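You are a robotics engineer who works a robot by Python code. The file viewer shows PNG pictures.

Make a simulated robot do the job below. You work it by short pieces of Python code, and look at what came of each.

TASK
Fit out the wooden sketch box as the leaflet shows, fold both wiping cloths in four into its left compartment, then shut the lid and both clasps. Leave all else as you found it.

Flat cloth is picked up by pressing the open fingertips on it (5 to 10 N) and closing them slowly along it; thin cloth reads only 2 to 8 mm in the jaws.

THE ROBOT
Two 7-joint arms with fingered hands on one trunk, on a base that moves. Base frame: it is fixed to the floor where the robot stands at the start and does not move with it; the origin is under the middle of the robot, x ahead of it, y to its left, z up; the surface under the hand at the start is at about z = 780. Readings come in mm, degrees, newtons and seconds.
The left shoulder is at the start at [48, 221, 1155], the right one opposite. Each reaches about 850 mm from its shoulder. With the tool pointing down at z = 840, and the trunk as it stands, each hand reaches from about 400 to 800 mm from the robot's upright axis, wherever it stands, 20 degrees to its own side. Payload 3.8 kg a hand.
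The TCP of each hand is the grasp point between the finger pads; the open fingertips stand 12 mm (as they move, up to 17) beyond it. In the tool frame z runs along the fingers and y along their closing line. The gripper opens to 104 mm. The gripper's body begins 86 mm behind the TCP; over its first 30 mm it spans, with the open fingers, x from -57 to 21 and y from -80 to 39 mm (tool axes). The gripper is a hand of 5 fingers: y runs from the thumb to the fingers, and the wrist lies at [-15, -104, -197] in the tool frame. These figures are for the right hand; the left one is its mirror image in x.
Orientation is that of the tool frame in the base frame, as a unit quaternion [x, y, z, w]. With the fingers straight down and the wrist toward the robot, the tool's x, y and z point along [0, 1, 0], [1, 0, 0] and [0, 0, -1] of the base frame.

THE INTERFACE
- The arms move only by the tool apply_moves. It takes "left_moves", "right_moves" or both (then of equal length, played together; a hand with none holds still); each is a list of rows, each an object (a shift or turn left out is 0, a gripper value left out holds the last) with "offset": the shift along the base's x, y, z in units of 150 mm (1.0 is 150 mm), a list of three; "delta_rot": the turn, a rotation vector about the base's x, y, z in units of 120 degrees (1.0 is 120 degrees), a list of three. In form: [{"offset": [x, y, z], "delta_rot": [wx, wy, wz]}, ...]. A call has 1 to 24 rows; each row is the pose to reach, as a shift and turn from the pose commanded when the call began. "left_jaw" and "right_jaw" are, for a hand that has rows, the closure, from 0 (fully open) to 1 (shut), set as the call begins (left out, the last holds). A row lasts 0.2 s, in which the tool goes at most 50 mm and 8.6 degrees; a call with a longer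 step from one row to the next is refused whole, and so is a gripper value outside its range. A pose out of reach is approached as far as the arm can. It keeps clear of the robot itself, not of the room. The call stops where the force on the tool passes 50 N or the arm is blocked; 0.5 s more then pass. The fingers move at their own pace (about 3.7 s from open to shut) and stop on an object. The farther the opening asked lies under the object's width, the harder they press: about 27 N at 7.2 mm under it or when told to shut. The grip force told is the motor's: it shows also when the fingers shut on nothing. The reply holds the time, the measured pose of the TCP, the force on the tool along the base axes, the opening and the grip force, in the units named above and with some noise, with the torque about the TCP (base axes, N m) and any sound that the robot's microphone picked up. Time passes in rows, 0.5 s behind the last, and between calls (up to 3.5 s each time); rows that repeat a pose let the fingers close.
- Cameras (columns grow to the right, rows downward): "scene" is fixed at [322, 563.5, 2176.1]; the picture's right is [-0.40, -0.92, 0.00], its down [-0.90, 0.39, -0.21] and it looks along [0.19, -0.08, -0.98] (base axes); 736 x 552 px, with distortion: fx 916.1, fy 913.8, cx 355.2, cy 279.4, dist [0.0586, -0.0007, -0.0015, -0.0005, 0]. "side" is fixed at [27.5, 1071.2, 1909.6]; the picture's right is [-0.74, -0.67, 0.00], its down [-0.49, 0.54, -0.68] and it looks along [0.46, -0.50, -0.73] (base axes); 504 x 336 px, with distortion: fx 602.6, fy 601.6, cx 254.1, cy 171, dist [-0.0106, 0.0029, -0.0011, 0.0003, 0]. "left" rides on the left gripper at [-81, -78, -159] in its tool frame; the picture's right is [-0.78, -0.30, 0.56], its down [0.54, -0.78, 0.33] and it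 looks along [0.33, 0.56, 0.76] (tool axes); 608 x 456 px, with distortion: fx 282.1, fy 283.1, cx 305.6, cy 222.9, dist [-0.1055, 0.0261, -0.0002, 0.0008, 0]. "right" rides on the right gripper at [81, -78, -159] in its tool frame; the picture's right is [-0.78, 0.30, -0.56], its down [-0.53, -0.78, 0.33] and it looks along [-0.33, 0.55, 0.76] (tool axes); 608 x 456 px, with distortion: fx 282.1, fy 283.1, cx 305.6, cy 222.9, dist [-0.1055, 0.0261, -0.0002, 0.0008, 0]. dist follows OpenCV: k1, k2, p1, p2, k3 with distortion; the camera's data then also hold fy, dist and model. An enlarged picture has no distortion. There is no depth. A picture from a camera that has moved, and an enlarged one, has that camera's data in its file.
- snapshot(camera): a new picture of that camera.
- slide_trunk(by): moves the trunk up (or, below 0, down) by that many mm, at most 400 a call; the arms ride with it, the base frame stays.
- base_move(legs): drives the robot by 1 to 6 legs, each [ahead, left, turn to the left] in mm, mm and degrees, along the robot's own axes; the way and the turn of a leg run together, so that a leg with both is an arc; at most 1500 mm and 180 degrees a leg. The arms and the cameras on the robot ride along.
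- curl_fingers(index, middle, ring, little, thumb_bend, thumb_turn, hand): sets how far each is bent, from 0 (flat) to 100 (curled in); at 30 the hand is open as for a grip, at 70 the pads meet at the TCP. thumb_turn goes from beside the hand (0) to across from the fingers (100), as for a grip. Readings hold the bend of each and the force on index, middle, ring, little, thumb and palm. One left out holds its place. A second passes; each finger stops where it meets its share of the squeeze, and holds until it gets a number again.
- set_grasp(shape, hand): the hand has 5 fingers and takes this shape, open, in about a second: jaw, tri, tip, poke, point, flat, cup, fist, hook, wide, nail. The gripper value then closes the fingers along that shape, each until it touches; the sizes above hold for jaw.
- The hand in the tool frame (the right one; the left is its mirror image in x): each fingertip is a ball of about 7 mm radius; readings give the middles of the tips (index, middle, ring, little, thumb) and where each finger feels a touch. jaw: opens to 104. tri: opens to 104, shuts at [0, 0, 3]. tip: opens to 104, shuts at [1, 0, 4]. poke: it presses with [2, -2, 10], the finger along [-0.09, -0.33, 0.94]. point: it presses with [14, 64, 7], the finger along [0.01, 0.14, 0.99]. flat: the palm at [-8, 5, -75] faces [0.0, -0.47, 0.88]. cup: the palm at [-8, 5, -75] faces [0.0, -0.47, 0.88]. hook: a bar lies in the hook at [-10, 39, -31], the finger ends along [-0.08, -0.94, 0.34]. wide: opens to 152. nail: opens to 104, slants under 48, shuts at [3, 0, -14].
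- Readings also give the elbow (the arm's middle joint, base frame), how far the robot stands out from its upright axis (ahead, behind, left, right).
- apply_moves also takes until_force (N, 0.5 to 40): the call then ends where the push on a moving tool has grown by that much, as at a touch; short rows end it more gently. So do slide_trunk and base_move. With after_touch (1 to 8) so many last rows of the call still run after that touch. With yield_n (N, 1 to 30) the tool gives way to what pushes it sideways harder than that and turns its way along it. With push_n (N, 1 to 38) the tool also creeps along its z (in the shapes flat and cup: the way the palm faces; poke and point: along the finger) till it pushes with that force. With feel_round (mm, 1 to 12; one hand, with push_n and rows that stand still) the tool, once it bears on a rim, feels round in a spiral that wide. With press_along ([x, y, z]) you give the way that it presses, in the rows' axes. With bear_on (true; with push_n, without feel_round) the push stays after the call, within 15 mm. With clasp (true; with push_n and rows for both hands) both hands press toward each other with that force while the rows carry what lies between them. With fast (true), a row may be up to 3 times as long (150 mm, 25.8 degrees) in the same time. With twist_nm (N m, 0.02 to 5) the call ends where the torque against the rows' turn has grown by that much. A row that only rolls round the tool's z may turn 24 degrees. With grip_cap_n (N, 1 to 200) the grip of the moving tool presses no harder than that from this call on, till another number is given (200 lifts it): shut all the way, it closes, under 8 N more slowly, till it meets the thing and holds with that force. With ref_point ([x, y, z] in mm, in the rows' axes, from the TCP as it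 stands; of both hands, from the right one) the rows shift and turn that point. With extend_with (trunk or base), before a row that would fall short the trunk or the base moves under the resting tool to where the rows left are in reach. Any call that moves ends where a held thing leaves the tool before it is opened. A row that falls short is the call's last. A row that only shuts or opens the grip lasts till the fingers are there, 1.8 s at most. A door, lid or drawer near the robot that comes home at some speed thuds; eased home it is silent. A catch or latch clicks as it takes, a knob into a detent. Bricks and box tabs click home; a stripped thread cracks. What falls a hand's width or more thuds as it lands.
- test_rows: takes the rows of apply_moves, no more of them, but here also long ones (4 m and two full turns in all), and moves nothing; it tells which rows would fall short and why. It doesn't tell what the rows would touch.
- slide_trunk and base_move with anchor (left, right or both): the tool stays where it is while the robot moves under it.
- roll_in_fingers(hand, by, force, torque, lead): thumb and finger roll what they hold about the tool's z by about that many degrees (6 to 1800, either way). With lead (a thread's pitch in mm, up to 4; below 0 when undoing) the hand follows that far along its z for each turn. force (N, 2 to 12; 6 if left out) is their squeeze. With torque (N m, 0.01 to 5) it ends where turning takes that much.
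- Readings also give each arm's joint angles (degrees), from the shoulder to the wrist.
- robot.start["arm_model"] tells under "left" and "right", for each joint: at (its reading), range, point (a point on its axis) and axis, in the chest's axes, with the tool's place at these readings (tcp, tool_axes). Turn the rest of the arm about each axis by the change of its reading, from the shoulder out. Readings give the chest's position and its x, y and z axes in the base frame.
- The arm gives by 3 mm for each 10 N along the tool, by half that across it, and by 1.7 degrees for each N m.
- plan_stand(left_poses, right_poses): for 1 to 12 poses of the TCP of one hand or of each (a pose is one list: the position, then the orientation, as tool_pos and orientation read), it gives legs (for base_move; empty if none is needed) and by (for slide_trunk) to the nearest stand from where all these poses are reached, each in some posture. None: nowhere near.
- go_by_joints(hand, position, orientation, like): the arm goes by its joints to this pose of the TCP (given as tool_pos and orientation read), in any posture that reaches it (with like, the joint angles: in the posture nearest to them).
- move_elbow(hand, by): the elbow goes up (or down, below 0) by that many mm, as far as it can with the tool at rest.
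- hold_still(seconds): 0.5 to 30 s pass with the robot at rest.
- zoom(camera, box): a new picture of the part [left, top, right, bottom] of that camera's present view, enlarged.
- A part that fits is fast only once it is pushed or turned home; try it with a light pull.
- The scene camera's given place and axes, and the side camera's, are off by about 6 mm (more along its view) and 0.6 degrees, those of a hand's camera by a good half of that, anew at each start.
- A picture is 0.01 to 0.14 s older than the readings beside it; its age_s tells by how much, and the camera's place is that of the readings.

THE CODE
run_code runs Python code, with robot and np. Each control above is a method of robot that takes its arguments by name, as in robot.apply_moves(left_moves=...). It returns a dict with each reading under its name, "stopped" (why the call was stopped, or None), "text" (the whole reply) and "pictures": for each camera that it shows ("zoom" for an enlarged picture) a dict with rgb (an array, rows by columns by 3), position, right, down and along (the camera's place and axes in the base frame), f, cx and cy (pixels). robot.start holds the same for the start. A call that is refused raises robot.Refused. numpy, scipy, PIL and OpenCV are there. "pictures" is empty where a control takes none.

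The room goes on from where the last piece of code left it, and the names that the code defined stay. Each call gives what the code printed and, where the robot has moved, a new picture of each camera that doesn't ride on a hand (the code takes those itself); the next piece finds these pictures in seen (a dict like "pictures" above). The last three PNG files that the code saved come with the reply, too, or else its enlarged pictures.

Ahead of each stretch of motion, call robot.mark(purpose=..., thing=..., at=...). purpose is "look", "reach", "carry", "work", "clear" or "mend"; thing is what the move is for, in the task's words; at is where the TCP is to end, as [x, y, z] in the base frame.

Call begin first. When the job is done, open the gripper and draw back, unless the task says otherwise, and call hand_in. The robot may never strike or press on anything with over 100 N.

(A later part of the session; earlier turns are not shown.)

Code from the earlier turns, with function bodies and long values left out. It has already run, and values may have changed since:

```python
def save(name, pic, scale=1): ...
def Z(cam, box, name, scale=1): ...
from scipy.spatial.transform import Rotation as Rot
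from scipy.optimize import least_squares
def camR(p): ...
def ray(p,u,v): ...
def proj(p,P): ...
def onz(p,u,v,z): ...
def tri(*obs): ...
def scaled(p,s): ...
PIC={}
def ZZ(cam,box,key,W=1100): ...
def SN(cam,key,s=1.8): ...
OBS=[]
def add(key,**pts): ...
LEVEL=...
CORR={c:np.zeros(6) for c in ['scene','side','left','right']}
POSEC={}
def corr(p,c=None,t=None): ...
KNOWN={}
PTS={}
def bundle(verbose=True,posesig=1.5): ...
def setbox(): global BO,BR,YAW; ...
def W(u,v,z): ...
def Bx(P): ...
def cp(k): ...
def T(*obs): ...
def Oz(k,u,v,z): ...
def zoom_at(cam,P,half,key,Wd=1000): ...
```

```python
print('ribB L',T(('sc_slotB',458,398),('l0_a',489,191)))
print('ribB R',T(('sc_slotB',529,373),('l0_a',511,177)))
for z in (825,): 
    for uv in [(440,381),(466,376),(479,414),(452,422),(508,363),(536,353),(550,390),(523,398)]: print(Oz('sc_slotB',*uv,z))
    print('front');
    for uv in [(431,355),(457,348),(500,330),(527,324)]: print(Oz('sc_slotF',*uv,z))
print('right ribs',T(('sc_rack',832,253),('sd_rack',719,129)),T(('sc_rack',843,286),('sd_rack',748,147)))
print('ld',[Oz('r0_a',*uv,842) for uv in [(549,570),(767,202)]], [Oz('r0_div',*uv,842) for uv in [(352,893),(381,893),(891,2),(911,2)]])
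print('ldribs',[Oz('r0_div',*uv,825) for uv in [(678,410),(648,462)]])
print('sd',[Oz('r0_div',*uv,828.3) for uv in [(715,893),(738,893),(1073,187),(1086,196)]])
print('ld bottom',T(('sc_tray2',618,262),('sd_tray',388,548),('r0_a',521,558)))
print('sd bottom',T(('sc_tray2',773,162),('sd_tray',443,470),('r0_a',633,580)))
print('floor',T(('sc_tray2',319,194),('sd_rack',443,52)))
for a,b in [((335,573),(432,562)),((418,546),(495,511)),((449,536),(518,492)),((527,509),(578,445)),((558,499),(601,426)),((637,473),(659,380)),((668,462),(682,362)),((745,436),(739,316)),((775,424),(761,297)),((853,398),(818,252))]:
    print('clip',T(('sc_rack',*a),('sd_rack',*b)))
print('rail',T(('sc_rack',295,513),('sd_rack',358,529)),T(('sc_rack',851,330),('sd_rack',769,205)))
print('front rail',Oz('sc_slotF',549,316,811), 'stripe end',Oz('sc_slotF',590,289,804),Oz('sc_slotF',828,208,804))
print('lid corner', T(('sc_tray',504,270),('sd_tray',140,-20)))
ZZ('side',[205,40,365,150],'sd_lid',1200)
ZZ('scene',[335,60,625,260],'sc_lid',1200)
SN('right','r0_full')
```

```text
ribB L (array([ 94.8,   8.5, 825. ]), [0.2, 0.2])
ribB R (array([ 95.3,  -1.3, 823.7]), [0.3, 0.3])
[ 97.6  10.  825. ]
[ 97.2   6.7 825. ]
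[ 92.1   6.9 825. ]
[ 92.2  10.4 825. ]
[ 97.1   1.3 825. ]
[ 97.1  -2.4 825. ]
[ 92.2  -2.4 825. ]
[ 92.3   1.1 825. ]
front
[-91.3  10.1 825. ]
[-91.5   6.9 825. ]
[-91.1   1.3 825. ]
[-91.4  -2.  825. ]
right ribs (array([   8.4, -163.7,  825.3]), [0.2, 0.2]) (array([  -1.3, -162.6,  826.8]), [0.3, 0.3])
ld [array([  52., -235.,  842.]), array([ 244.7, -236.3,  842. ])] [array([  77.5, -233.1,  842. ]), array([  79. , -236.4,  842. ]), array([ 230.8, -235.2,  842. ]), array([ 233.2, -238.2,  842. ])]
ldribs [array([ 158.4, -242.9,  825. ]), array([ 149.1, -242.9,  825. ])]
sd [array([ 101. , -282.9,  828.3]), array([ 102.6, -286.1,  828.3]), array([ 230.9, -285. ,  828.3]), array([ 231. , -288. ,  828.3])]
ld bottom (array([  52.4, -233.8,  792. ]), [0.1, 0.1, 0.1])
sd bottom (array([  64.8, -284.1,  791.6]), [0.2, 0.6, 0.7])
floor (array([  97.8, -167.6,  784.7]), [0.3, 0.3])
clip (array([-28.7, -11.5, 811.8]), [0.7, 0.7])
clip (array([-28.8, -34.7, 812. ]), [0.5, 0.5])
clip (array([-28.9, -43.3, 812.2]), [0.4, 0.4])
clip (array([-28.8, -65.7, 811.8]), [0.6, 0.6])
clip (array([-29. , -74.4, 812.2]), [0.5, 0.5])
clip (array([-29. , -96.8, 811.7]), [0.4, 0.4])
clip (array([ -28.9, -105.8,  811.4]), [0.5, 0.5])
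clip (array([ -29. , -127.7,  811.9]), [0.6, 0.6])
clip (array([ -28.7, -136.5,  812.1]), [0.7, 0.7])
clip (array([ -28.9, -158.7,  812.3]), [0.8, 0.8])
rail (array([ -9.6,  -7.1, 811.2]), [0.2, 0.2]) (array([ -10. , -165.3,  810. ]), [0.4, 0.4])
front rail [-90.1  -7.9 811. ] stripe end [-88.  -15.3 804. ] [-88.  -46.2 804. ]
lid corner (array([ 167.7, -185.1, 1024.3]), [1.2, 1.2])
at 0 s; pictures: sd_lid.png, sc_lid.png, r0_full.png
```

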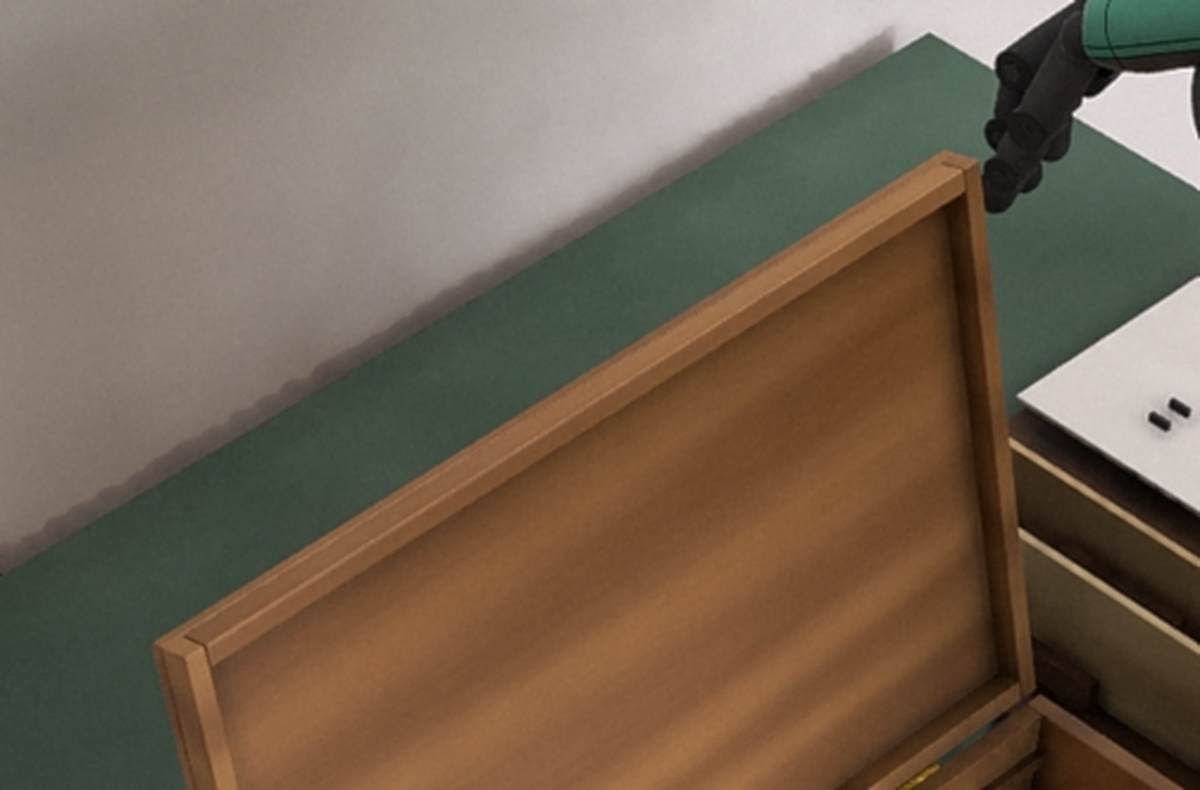

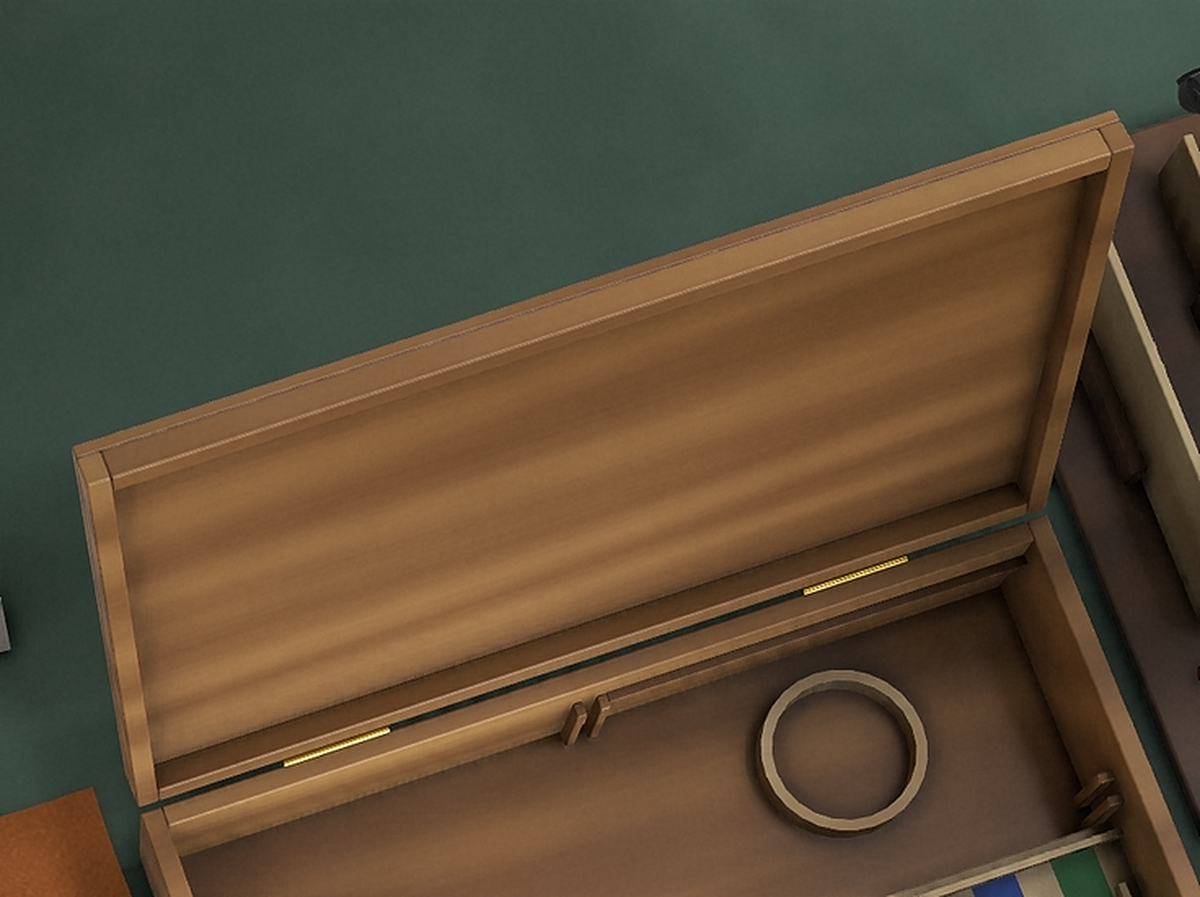

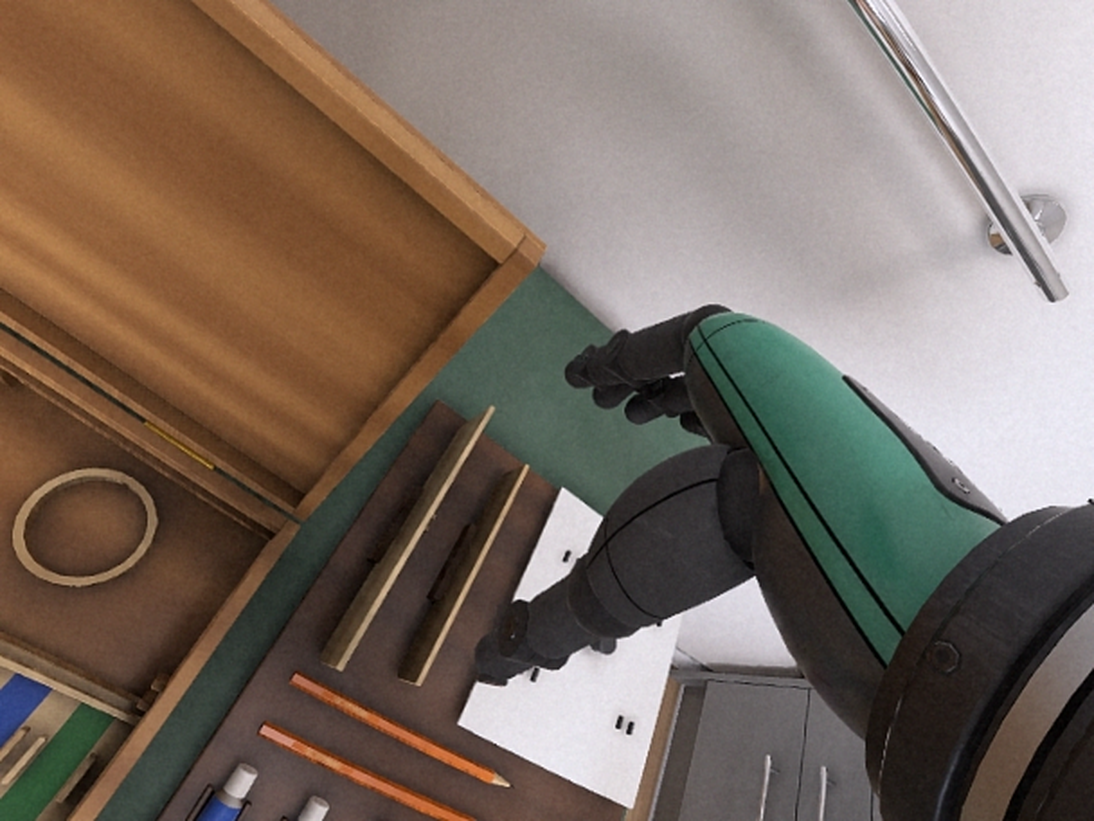

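```python
PIC['r0_full']['pose']='r0'
add('sd_lid',lidR=(977,161),lidRo=(946,150),lidL=(170,656),lidLo=(153,643))
add('sc_lid',lidR=(1134,147),lidRo=(1115,111),lidL=(87,484),lidLo=(73,448))
add('r0_full',lidR=(519,250),lidRo=(546,245))
OBS[:]=[o for o in OBS if not(o[0]=='r0_full')]
add('r0_full',lidRo=(545,245))
bundle(); setbox(); print(BO,YAW)
for n in ['lidR','lidRo','lidL','lidLo']: print(n,Bx(PTS[n]))
print('r0 check',proj(cp('r0_full'),PTS['lidR']),proj(cp('r0_full'),PTS['lidRo']))
print('cup top centre (z guess 822)',[Oz('sd_tray',914,268,z) for z in (815,820,825)])
print('knob',[Oz('sd_tray',488,165,z) for z in (815,820)], T(('sd_tray',488,165),('r0_a',922,530)))
print('table corner',Oz('sd_lid',929,33,781))
print('tray',Oz('sd_tray',1157,452,787),Oz('sc_tray2',745,888,787))
print('table front edge',Oz('sc_cloth',218,939,781),Oz('sc_cloth',1062,663,781),Oz('sc_rack',1290,752,781))
```

```text
cost 26.368314953550065 299
scene [-5.33, -0.48, 2.04, -0.22, 0.5, -0.35]
side [2.93, -0.96, -2.65, -0.27, -0.23, -0.58]
left [0.98, -0.24, -0.45, 0.09, -0.14, 0.25]
right [-0.25, -0.38, -0.42, 0.2, -0.06, -0.01]
{'l0': array([-0.1, -0.5, -0.2]), 'r0': array([0.1, 0.3, 0.1])}
[('sc_lid', 'lidL', array([-4.8, -2.2])), ('sd_box', 'C', array([ 1.7, -4.1])), ('sd_box', 'D', array([-0.9,  3.7])), ('sd_lid', 'lidL', array([6.1, 0.7]))]
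[510.2 260.5   0. ] -4.911903432141312
lidR [ 160.8 -174.9 1046.6]
lidRo [ 174.6 -174.8 1044.1]
lidL [ 163.4  175.8 1047. ]
lidLo [ 175.9  174.4 1043.2]
r0 check [533.9 265.8] [545.6 245.5]
cup top centre (z guess 822) [array([  -4.3, -491.9,  815. ]), array([  -6.8, -486.2,  820. ]), array([  -9.3, -480.5,  825. ])]
knob [array([ 154. , -419.4,  815. ]), array([ 150.8, -414. ,  820. ])] (array([ 146.2, -408.5,  826.3]), [1.3, 1.3])
table corner [ 457.2 -518.9  781. ]
tray [-119.5 -499.9  787. ] [-115.6 -202.1  787. ]
table front edge [-137.4  730.6  781. ] [-144.7  259.9  781. ] [-152.5 -242.5  781. ]
at 0 s; pictures: none, as the robot has not moved
```

```python
R0=np.array([[0,1,0],[1,0,0],[0,0,-1.]]).T
def ORI(psi,pitch=0,roll=0):
    # psi: yaw in box frame; pitch about box v, roll about box u (applied after yaw)
    return BR@Rot.from_euler('x',roll,degrees=True).as_matrix()@Rot.from_euler('y',pitch,degrees=True).as_matrix()@Rot.from_euler('z',psi,degrees=True).as_matrix()@R0
def Q(R): return Rot.from_matrix(R).as_quat().tolist()
def pose(p,R): return list(map(float,p))+Q(R)
S=robot.start
AM=S['arm_model']
def fk(hand,q,chest=None,all=False):
    m=AM[hand]; Rr=np.eye(3); t=np.zeros(3); pts=[]
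    for i in range(7):
        a=np.array(m['axis'][i]);p=np.array(m['point'][i]); pts.append(Rr@p+t)
        Ri=Rot.from_rotvec(a/np.linalg.norm(a)*np.radians(q[i]-m['at'][i])).as_matrix()
        t=Rr@(p-Ri@p)+t; Rr=Rr@Ri
    P=Rr@np.array(m['tcp'])+t; Rt=Rr@np.array(m['tool_axes']).T
    c,Rc=chest if chest is not None else (np.array(S['chest position']),np.array(S['chest axes']).T)
    if all: return Rc@P+c,Rc@Rt,np.array(pts)@Rc.T+c
    return Rc@P+c,Rc@Rt
print(fk('right',S['right_joint angles']))
def ik(hand,P,R,q0,chest=None,w=0.02):
    rg=np.array(AM[hand]['range']); q0=np.clip(q0,rg[:,0]+1,rg[:,1]-1)
    def f(q):
        p,r=fk(hand,q,chest); return np.concatenate([p-P,Rot.from_matrix(r@R.T).as_rotvec()*200,w*(q-q0)])
    s=least_squares(f,q0,bounds=(rg[:,0],rg[:,1])); return s.x,np.linalg.norm(s.fun[:6])
PP={'ld':(W(130,-235,836),ORI(90)),'ld2':(W(-15,4,834),ORI(90)),'ld2up':(W(-15,4,910),ORI(90)),'sd':(W(148,-285,824),ORI(90)),'sd2':(W(4,-82,824),ORI(0)),
'tb':(W(-45,-227,797),ORI(90)),'tp':(W(-45,-407,797),ORI(90)),'ty2':(W(-45,-23,815),ORI(90)),'cup':(W(-5,-488,815),ORI(90,-15)),'pl':(W(150,-413,815),ORI(90)),'pen':(W(35,-320,795),ORI(0)),'pen2':(W(0,-40,835),ORI(90))}
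print(robot.plan_stand(right_poses=[pose(*v) for v in PP.values()])['text'])
c0=np.array(S['chest position']);Rc0=np.array(S['chest axes']).T
for dy,dx,dz in [(0,0,0),(100,0,0),(150,0,0),(200,0,0)]:
    print('stand',dx,dy,dz)
    for k,(p,R) in PP.items():
        q,e=ik('right',p,R,np.array([60,30,-40,70,-100,60,-60.]),(c0+[dx,dy,dz],Rc0)); print(' ',k,q,round(e,1))
```

```text
(array([620.2,  16. , 992.9]), array([[-0.,  1.,  0.],
       [ 1.,  0.,  0.],
       [ 0.,  0., -1.]]))
legs: [[75.0, 75.0, 0.0]]
by: -100.0
stand 0 0 0
  ld [  69.8    0.6  -40.3   38.6 -111.7   76.1  115.1] 0.0
  ld2 [  68.   -23.   -56.2   38.  -119.6   62.1  140.9] 0.0
  ld2up [  71.2  -23.   -49.2   45.6 -124.5   71.7  146.3] 0.0
  sd [  71.7    3.9  -41.    32.8 -107.2   76.4  107.8] 0.0
  sd2 [  80.7   -9.9  -94.5   68.5 -142.4   81.1  -89.5] 0.0
  tb [  22.1  -16.3  -12.2   95.5 -157.4   99.2  116.2] 0.0
  tp [  18.     7.5   -0.8  106.  -133.3  106.1  112.4] 0.0
  ty2 [  47.6  -23.   -38.    58.2 -146.7   74.1  138.9] 0.0
  cup [ 36.3  67.  -43.4 108.4 -87.5  53.2 113.5] 0.0
  pl [  67.1   18.9  -39.3   41.  -101.5   82.3  101. ] 0.0
  pen [  68.6   34.7  -84.5  104.4 -152.3   76.8  -99.5] 0.0
  pen2 [  55.8  -22.5  -33.9   50.2 -142.1   74.3  134.6] 0.0
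stand 0 100 0
  ld [  66.2   13.2  -38.8   47.7 -106.6   81.4  111.2] 0.0
  ld2 [  44.3  -19.6  -26.    67.7 -150.    84.8  130.9] 0.0
  ld2up [  49.9  -21.3  -24.5   72.3 -149.3   93.4  136.2] 0.0
  sd [  69.8   14.9  -39.8   37.1 -102.8   81.5  102. ] 0.0
  sd2 [  78.8   10.5  -92.1   90.5 -145.7   83.6  -89.9] 0.0
  tb [  21.    -5.8   -4.6  101.7 -146.9  105.3  112.3] 0.0
  tp [ 43.5  67.  -51.9 101.5 -77.   62.6 113.2] 0.0
  ty2 [  32.2  -21.6  -21.3   79.8 -158.5   90.   126. ] 0.0
  cup [ 43.5  78.3 -53.2  99.2 -66.1  52.   92.1] 0.0
  pl [ 72.9  22.7 -38.9  25.7 -98.6  86.6  86.6] 0.0
  pen [  60.4   50.7  -75.   110.6 -151.3   69.6 -109. ] 0.0
  pen2 [  43.4  -14.7  -23.8   72.3 -146.9   88.3  128.7] 0.0
stand 0 150 0
  ld [  66.1   18.5  -38.9   47.9 -103.    83.1  107.5] 0.0
  ld2 [  39.9  -15.9  -21.9   76.4 -150.    90.6  127.7] 0.0
  ld2up [  45.7  -18.3  -20.1   80.6 -149.8   99.4  132.8] 0.0
  sd [  71.    18.4  -39.5   33.9 -100.6   83.7   96.7] 0.0
  sd2 [  76.6   20.   -89.8   98.6 -147.6   83.4  -92.4] 0.0
  tb [  21.1    5.4   -4.5  102.5 -135.5  103.9  114.2] 0.0
  tp [ 44.5  71.5 -53.4  97.  -70.1  63.8 104.5] 0.0
  ty2 [  29.1  -18.4  -17.3   87.  -157.1   95.1  122.3] 0.0
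  cup [ 43.4  80.3 -53.2  92.4 -59.5  55.7  82.7] 0.0
  pl [ 79.   22.  -39.1  10.9 -99.4  87.3  76. ] 5.8
  pen [  56.4   57.8  -70.2  111.4 -149.    64.6 -113.9] 0.0
  pen2 [  40.3  -10.2  -20.4   79.3 -145.    92.9  126.1] 0.0
stand 0 200 0
  ld [ 66.9  22.8 -39.   45.7 -99.8  85.  102.7] 0.0
  ld2 [  37.1  -11.7  -18.4   83.  -147.9   95.2  125. ] 0.0
  ld2up [  43.   -14.8  -16.1   87.  -148.4  104.5  129.9] 0.0
  sd [ 74.4  19.9 -39.3  25.  -99.5  85.8  88.9] 0.0
  sd2 [  73.6   29.2  -86.5  105.  -149.2   82.3  -96. ] 0.0
  tb [ 36.3  49.4 -39.  101.9 -95.1  71.4 125. ] 0.0
  tp [ 44.5  74.2 -53.3  91.1 -65.1  66.9  96.2] 0.0
  ty2 [  27.2  -14.6  -13.3   92.5 -154.4   99.5  119.3] 0.0
  cup [ 42.9  80.4 -51.9  83.9 -55.3  61.1  74.7] 0.0
  pl [ 78.9  26.2 -39.   10.9 -99.   87.5  72.4] 17.4
  pen [  52.8   64.3  -66.   110.8 -145.4   58.8 -119.1] 0.0
  pen2 [  38.5   -4.5  -18.    84.3 -140.8   96.   124.4] 0.0
at 0 s; pictures: scene, side
```

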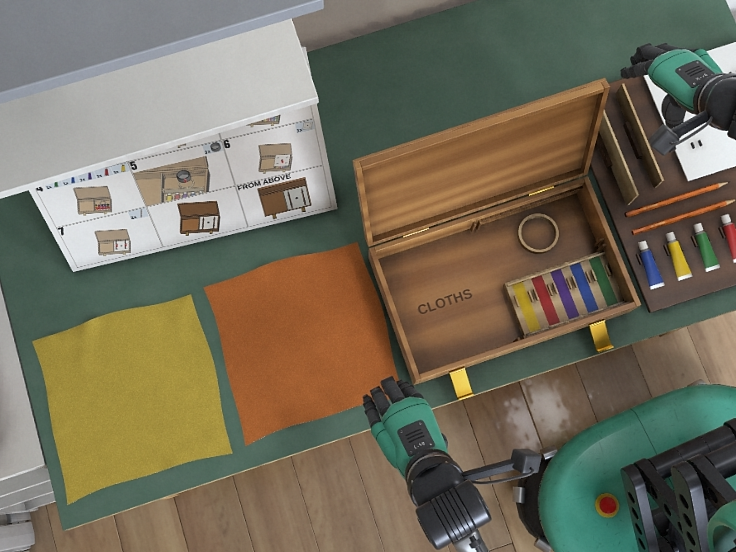

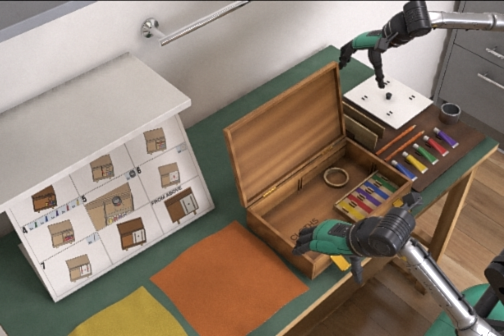

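```python
def rows_from(p0,R0_,poses):
    return [{'offset':((np.array(p)-p0)/150).tolist(),'delta_rot':(np.degrees(Rot.from_matrix(R@R0_.T).as_rotvec())/120).tolist()} for p,R in poses]
p0=np.array(S['right_tool_pos']);Rr0=Rot.from_quat(S['right_orientation']).as_matrix()
print(robot.test_rows(right_moves=rows_from(p0,Rr0,[(W(60,-270,980),ORI(30)),(W(60,-270,960),ORI(60)),(W(60,-270,940),ORI(90)),PP['ld']]))['text'])
ch=(c0+[40,100,0],Rc0)
for k,(p,R) in PP.items():
    q,e=ik('right',p,R,np.array([55,25,-40,75,50,-80,-20.]),ch); print(' ',k,q,round(e,1))
qa=np.array(S['right_joint angles'])
qb,e=ik('right',W(40,-280,960),ORI(90),np.array([55,25,-40,75,50,-80,-20.]),(c0,Rc0));print(qb,e)
for t in np.linspace(0,1,11):
    p,R,pts=fk('right',qa+(qb-qa)*t,all=True); print(round(t,1),Bx(p),'wrist',Bx(pts[5]),'z',R[:,2].round(2).tolist())
print('base front',onz(corr(dict(robot.start['pictures']['scene'],cam='scene')),520,490,150))
```

```text
right hand would fall short: row 3, 4 (row 3: joint 7 at its end (1 is at the shoulder); short by 21.0 mm and 33.0 degrees; another posture of the arm reaches the last pose; with extend_with the robot looks for a place from which the rows are in reach)
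right fingertips at the last pose, as now bent (base frame): [[619.0, 73.0, 833.0], [636.0, 73.0, 832.0], [653.0, 71.0, 836.0], [667.0, 68.0, 855.0], [614.0, -44.0, 834.0]]
  ld [ 56.5  18.1 -34.6  66.1  70.2 -84.2 -61.1] 0.0
  ld2 [ 52.3  -0.6 -53.3  79.3  53.7 -74.2 -29.4] 0.0
  ld2up [ 58.5  -1.5 -50.6  83.5  56.5 -81.8 -24. ] 0.0
  sd [ 57.5  20.3 -31.9  59.6  71.6 -85.5 -69. ] 0.0
  sd2 [ 37.8   0.3 -55.4  98.5  -7.  -96.9  58.5] 0.0
  tb [ 31.8  37.3 -39.9 110.8  68.4 -74.1 -40.5] 0.0
  tp [  8.4  45.2  -4.9 110.3  80.1 -86.1 -64.8] 0.0
  ty2 [ 46.8   6.  -55.   89.7  52.6 -73.7 -26.6] 0.0
  cup [  3.5  37.3  14.7 107.6  75.3 -90.5 -84.5] 0.0
  pl [ 56.4  29.7 -25.8  53.7  75.4 -91.  -82.3] 0.0
  pen [ 14.9  25.9 -24.5 119.    5.7 -82.9  37.2] 0.0
  pen2 [ 51.1   5.6 -50.7  83.8  56.9 -76.  -32.1] 0.0
[ 61.3  17.6 -35.7  86.4  71.8 -93.1 -38.5] 0.003971132472026055
0.0 [ 130.5 -234.1  992.9] wrist [  27.  -258.8 1189.6] z [0.0, 0.0, -1.0]
0.1 [  80.4 -135.4 1014.9] wrist [  28.7 -266.5 1188.7] z [-0.2, 0.51, -0.84]
0.2 [  42.4  -72.1 1094.6] wrist [  31.  -275.4 1187.4] z [-0.35, 0.86, -0.37]
0.3 [  44.4  -62.3 1198.7] wrist [  33.7 -285.4 1185.8] z [-0.31, 0.92, 0.24]
0.4 [  92.5 -102.5 1280.1] wrist [  36.6 -296.5 1183.6] z [-0.04, 0.69, 0.72]
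0.5 [ 167.7 -170.3 1301.5] wrist [  39.8 -308.7 1180.8] z [0.39, 0.3, 0.87]
0.6 [ 235.  -235.4 1253.3] wrist [  43.1 -321.9 1177.5] z [0.78, -0.07, 0.62]
0.7 [ 260.9 -274.9 1157.1] wrist [  46.4 -336.2 1173.4] z [0.96, -0.26, 0.1]
0.8 [ 229.1 -284.1 1053.5] wrist [  49.5 -351.4 1168.7] z [0.84, -0.25, -0.47]
0.9 [ 146.7 -277.7  981.4] wrist [  52.4 -367.5 1163.3] z [0.48, -0.12, -0.87]
1.0 [  40. -280.  960.] wrist [  54.9 -384.5 1157.2] z [0.0, 0.0, -1.0]
base front [168.4 273.  150. ]
at 0 s; pictures: scene, side
```

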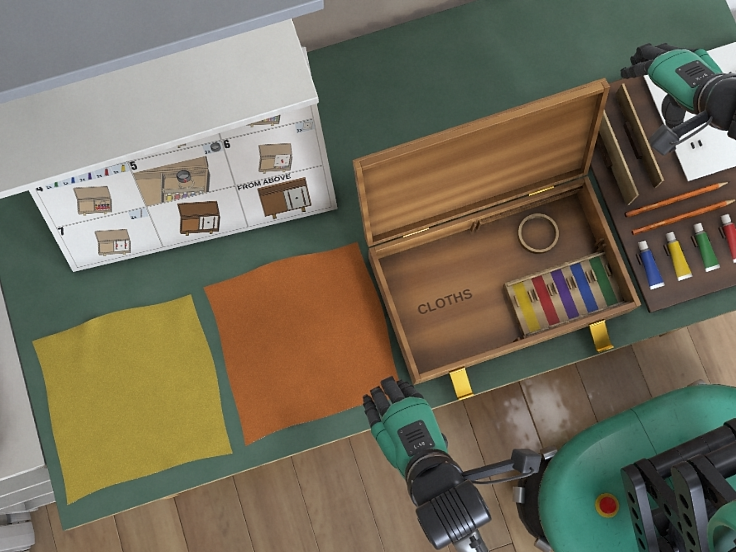

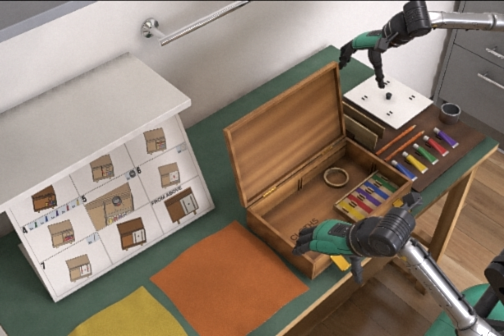

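```python
ZZ('side',[354,0,504,130],'sd_cab',1000)
q=ZZ('right',[340,280,608,456],'r0_cab',1000); q['pose']='r0'
q=ZZ('right',[440,0,608,200],'r0_rail',800); q['pose']='r0'
```

```text
at 0 s; pictures: sd_cab.png, r0_cab.png, r0_rail.png
```

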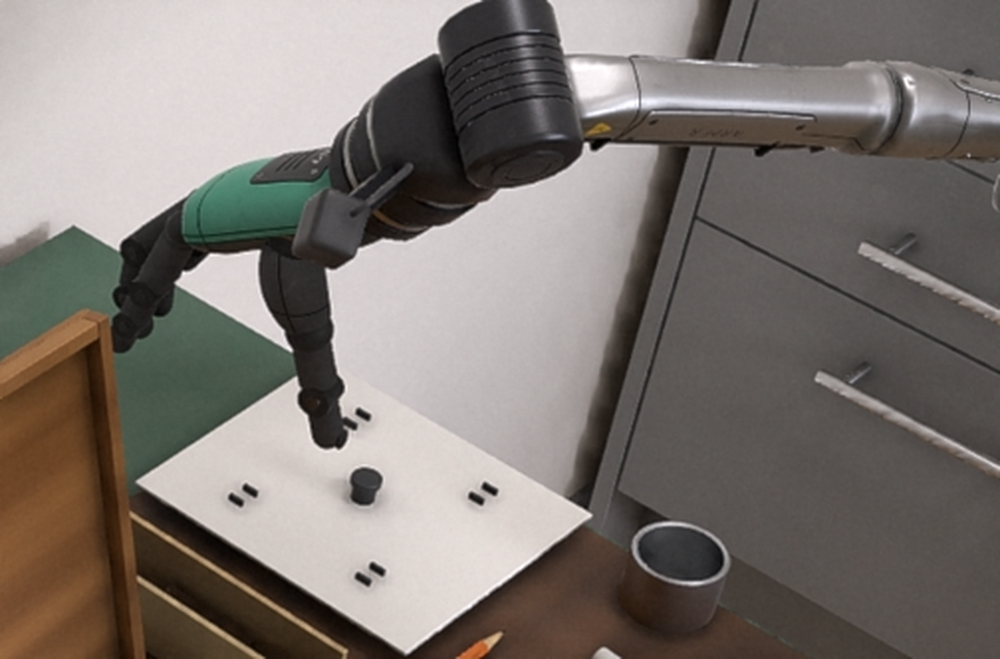

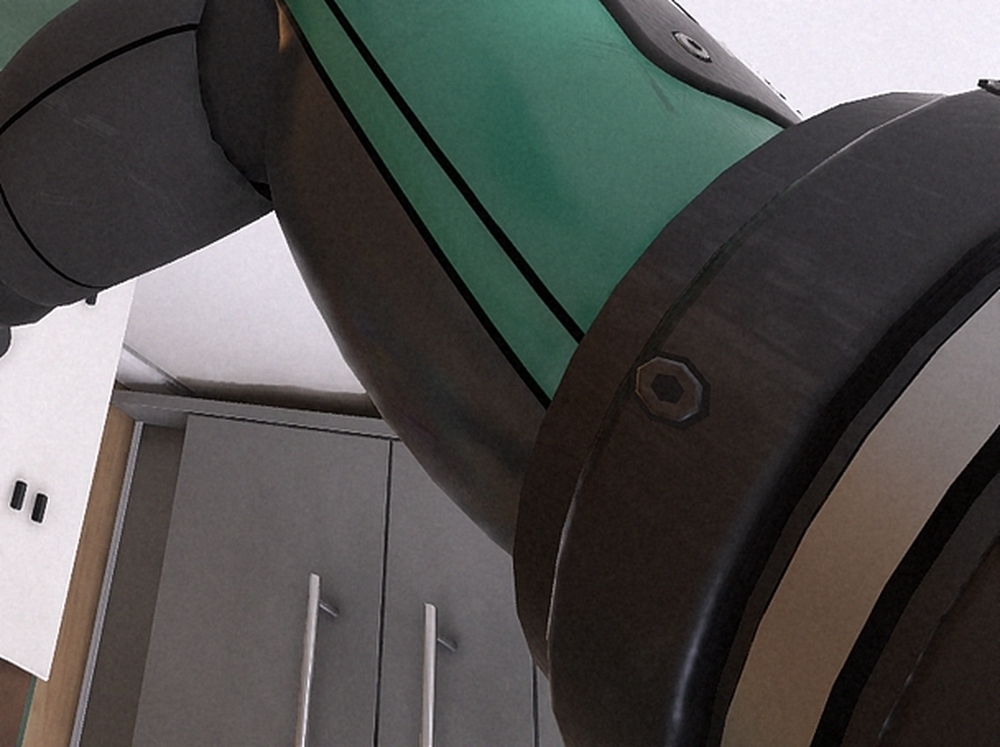

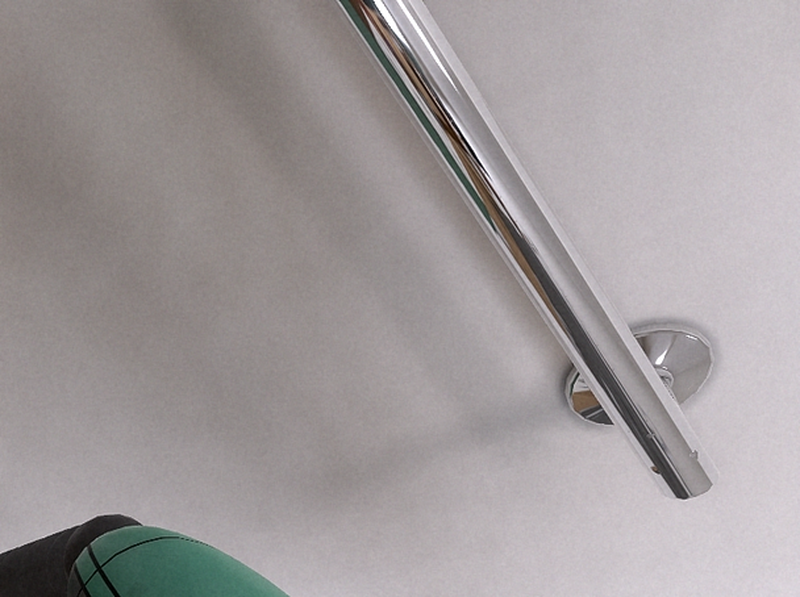

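```python
for a,b in [((817,377),(314,575)),((860,247),(430,604))]:
    P,e=tri((cp('sd_cab'),*a),(cp('r0_cab'),*b)); print(P,e)
add('sd_cab',hd1=(817,377),hd2=(860,247)); add('r0_cab',hd1=(314,575),hd2=(430,604))
bundle(); setbox(); print(BO,YAW)
from scipy.spatial.transform import Slerp
LAST=dict(S); CMD={}
def meas(h,r=None):
    r=r or LAST; return np.array(r[h+'_tool_pos'],float),Rot.from_quat(r[h+'_orientation']).as_matrix()
for h in('left','right'): CMD[h]=meas(h)
def ang(Ra,Rb): return np.degrees(np.linalg.norm(Rot.from_matrix(Rb@Ra.T).as_rotvec()))
def dense(start,wps,blend=25):
    P=[start[0]]+[np.array(w[0],float) for w in wps]; Rs=[start[1]]+[w[1] for w in wps]
    L=[max(np.linalg.norm(P[i+1]-P[i]),ang(Rs[i],Rs[i+1])*5.5,1e-3) for i in range(len(wps))]
    s=np.concatenate([[0],np.cumsum(L)]); sl=Slerp(s,Rot.from_matrix(np.array(Rs))); P=np.array(P)
    def at(x):
        x=float(np.clip(x,0,s[-1])); b=min(blend,x,s[-1]-x)
        xs=np.clip(np.linspace(x-b,x+b,9),0,s[-1])
        return np.array([np.interp(xs,s,P[:,k]).mean() for k in range(3)]), sl(xs).mean().as_matrix()
    return at,s[-1]
def prof(n):
    v=np.ones(n)
    if n>=3: v[0]=.55; v[-1]=.45
    if n>=6: v[0]=.4;v[1]=.8;v[-1]=.3;v[-2]=.7
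    return np.cumsum(v)/v.sum()
def plan(h,wps,step=40,blend=25,n=None):
    at,L=dense(CMD[h],wps,blend)
    if n is None:
        n=1
        while np.max(np.diff(np.r_[0,prof(n)]))*L>step+1e-6: n+=1
    return [at(x*L) for x in prof(n)]
def show(r,hs=('right',)):
    for h in hs:
        p,R=meas(h,r); e=np.degrees(Rot.from_matrix(R@CMD[h][1].T).as_rotvec())
        print(h,'box',Bx(p),'err',p-CMD[h][0],e,'F',np.array(r[h+'_wrist_force']),'T',r[h+'_ft_torque'],'w',r[h+'_width'],'g',r[h+'_gripper_force'],'ff',r[h+'_finger forces'],'q',r[h+'_joint angles'])
    t=[l for l in r['text'].split('\n') if not any(l.startswith(k) for k in list(r.keys())+['left_','right_'])]
    print('t',r['clock'],'stopped',r['stopped'],t)
def upd(r):
    global LAST
    LAST=r
def run(poses,quiet=False,**kw):
    # poses: {hand:[(p,R),...]}
    hs=list(poses); N=len(poses[hs[0]]); k=int(np.ceil(N/24)); m=int(np.ceil(N/k))
    for i in range(0,N,m):
        a={h+'_moves':rows_from(*CMD[h],poses[h][i:i+m]) for h in hs}
        r=robot.apply_moves(**a,**kw); upd(r)
        soft=r['stopped'] or any(x in kw for x in('push_n','yield_n'))
        for h in hs: CMD[h]=meas(h,r) if soft else poses[h][min(i+m,N)-1]
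        if r['stopped']: break
    if not quiet: show(r,hs)
    return r
def go(h,wps,step=40,blend=25,n=None,hold=0,jaw=None,**kw):
    ps=plan(h,wps,step,blend,n); ps+= [ps[-1]]*hold
    if jaw is not None: kw[h+'_jaw']=float(jaw)
    return run({h:ps},**kw)
def go2(wl,wr,step=40,blend=25,hold=0,**kw):
    n=max(len(plan('left',wl,step,blend)),len(plan('right',wr,step,blend)))
    a=plan('left',wl,step,blend,n);b=plan('right',wr,step,blend,n)
    return run({'left':a+[a[-1]]*hold,'right':b+[b[-1]]*hold},**kw)
def test(h,wps):
    ps=plan(h,wps,40); 
    if len(ps)>24: ps=plan(h,wps,n=24)
    print(robot.test_rows(**{h+'_moves':rows_from(*CMD[h],ps)})['text'])
def sync(r):
    upd(r)
    for h in('left','right'): CMD[h]=meas(h,r)
def J(w): return float(np.clip(1-w/104,0,1))
def mark(purpose,thing,at): robot.mark(purpose=purpose,thing=thing,at=[round(float(x),1) for x in at])
test('right',[(W(0,-400,1020),ORI(25))])
```

```text
[ 659.5 -999.1  388. ] [0.1, 0.1]
[ 659.9 -999.8  513.1] [0.1, 0.1]
cost 26.36849959424778 307
scene [-5.34, -0.47, 2.03, -0.22, 0.5, -0.35]
side [2.93, -0.98, -2.66, -0.27, -0.23, -0.58]
left [0.99, -0.24, -0.45, 0.09, -0.14, 0.25]
right [-0.26, -0.38, -0.41, 0.2, -0.06, -0.01]
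{'l0': array([-0.1, -0.5, -0.2]), 'r0': array([0.1, 0.3, 0.1])}
[('sc_lid', 'lidL', array([-4.8, -2.2])), ('sd_box', 'C', array([ 1.7, -4.1])), ('sd_box', 'D', array([-0.9,  3.7])), ('sd_lid', 'lidL', array([6.1, 0.7]))]
[510.2 260.5   0. ] -4.911871362837588
every row is in reach
right fingertips at the last pose, as now bent (base frame): [[528.0, -113.0, 1017.0], [535.0, -128.0, 1016.0], [541.0, -144.0, 1020.0], [544.0, -159.0, 1039.0], [420.0, -158.0, 1018.0]]
at 0 s; pictures: scene, side
```

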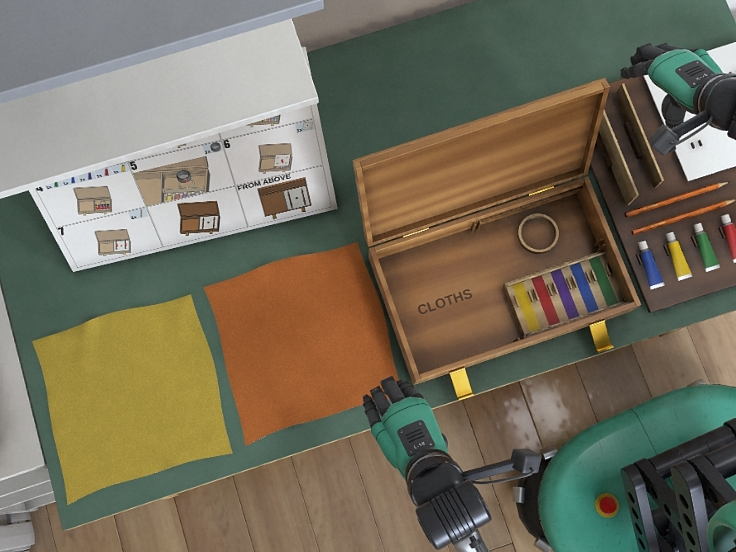

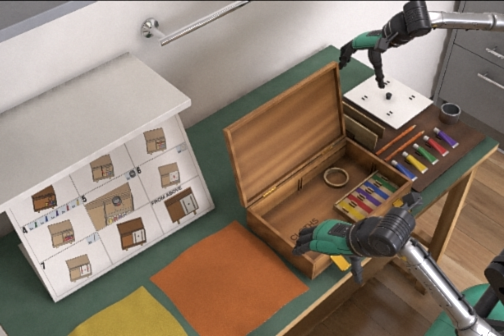

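```python
mark('reach','long divider',W(130,-235,836))
r=go('right',[(W(-15,-400,1030),ORI(25))],step=45)
def chest(): return np.array(LAST['chest position']),np.array(LAST['chest axes']).T
qa=np.array(LAST['right_joint angles'])
tp=W(0,-400,990)
qb,e=ik('right',tp,ORI(90),np.array([*qa[:4],60,-80,-40.]),chest());print(qb,e)
for t in np.linspace(0,1,11):
    p,R,pts=fk('right',qa+(qb-qa)*t,chest(),all=True); print(round(t,1),Bx(p),'wrist',Bx(pts[5]),'z',R[:,2].round(2).tolist())
SN('right','r1_full')
```

```text
right box [ -15.5 -399.8 1030. ] err [-0.5  0.3  0. ] [ 0.2  0.  -0.1] F [0.1 0.  0.1] T [0.01, 0.01, -0.02] w 103.7 g 0.0 ff [0.0, 0.0, 0.1, 0.0, 0.0, 0.0] q [80.5, 59.2, -58.0, 127.4, -112.5, 82.1, -136.1]
t 1.9 stopped None []
[ 69.8  50.7 -49.7 102.3 100.2 -82.3 -39.4] 0.00744885609514124
0.0 [ -15.6 -400.  1030.9] wrist [-104.1 -458.4 1227.9] z [0.0, 0.0, -1.0]
0.1 [ -62.8 -315.4 1059.6] wrist [ -91.3 -461.6 1226.5] z [-0.26, 0.46, -0.85]
0.2 [ -91.6 -260.2 1135.8] wrist [ -78.6 -465.2 1224.5] z [-0.45, 0.79, -0.41]
0.3 [ -77.9 -245.9 1231.2] wrist [ -66.1 -469.1 1221.9] z [-0.43, 0.89, 0.16]
0.4 [ -18.  -270.3 1305.9] wrist [ -53.7 -473.3 1218.8] z [-0.14, 0.74, 0.66]
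0.5 [  68.9 -318.5 1326.9] wrist [ -41.6 -477.8 1215.1] z [0.31, 0.43, 0.85]
0.6 [ 148.7 -368.8 1283.4] wrist [ -29.7 -482.6 1210.8] z [0.75, 0.09, 0.66]
0.7 [ 188.3 -402.4 1192.3] wrist [ -18.1 -487.6 1205.9] z [0.98, -0.13, 0.16]
0.8 [ 170.  -412.3 1089.6] wrist [  -6.8 -493.  1200.3] z [0.89, -0.18, -0.42]
0.9 [  99.  -405.6 1014.1] wrist [   4.2 -498.6 1194.1] z [0.52, -0.1, -0.85]
1.0 [  -0. -400.  990.] wrist [  14.9 -504.5 1187.2] z [0.0, -0.0, -1.0]
at 2 s; pictures: scene, side, r1_full.png
```

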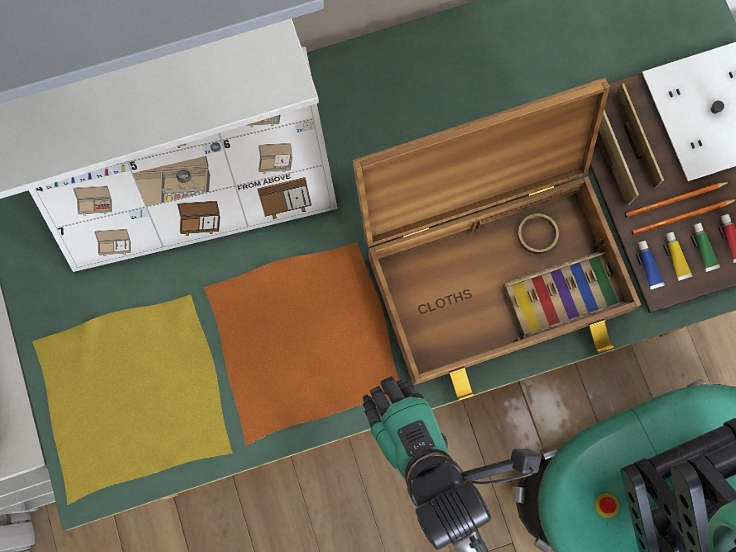

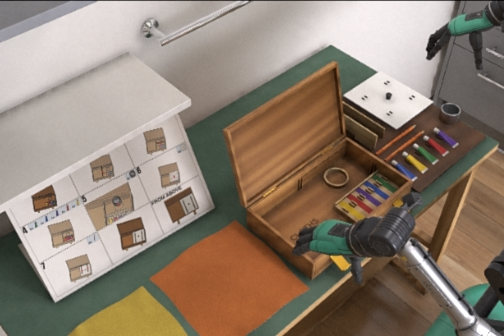

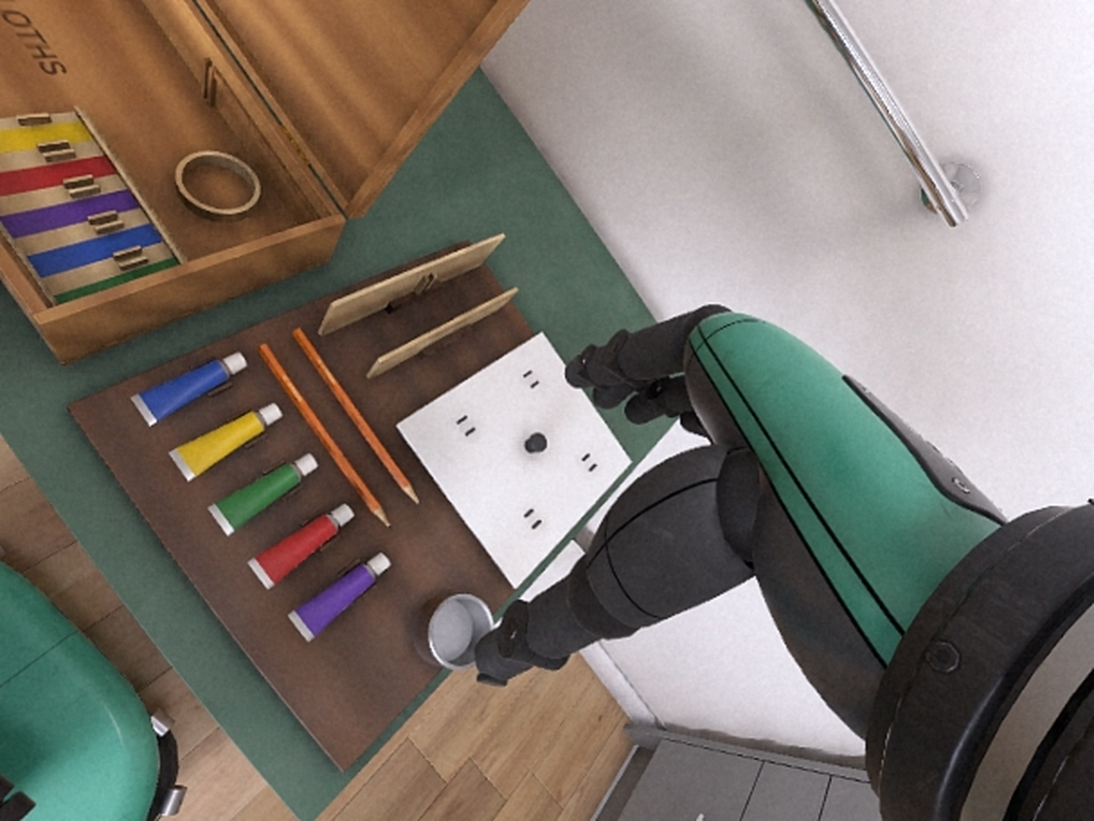

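```python
PIC['r1_full']['pose']='r1'
def ZH(cam,box,key,Wd=1100):
    q=ZZ(cam,box,key,Wd); q['pose']=key.split('_')[0]; return q
ZH('right',[55,170,315,380],'r1_a',1300)
ZH('right',[160,110,380,330],'r1_b',1300)
ZZ('scene',[614,50,736,185],'sc_plate',1200)
```

```text
at 2 s; pictures: r1_a.png, r1_b.png, sc_plate.png
```

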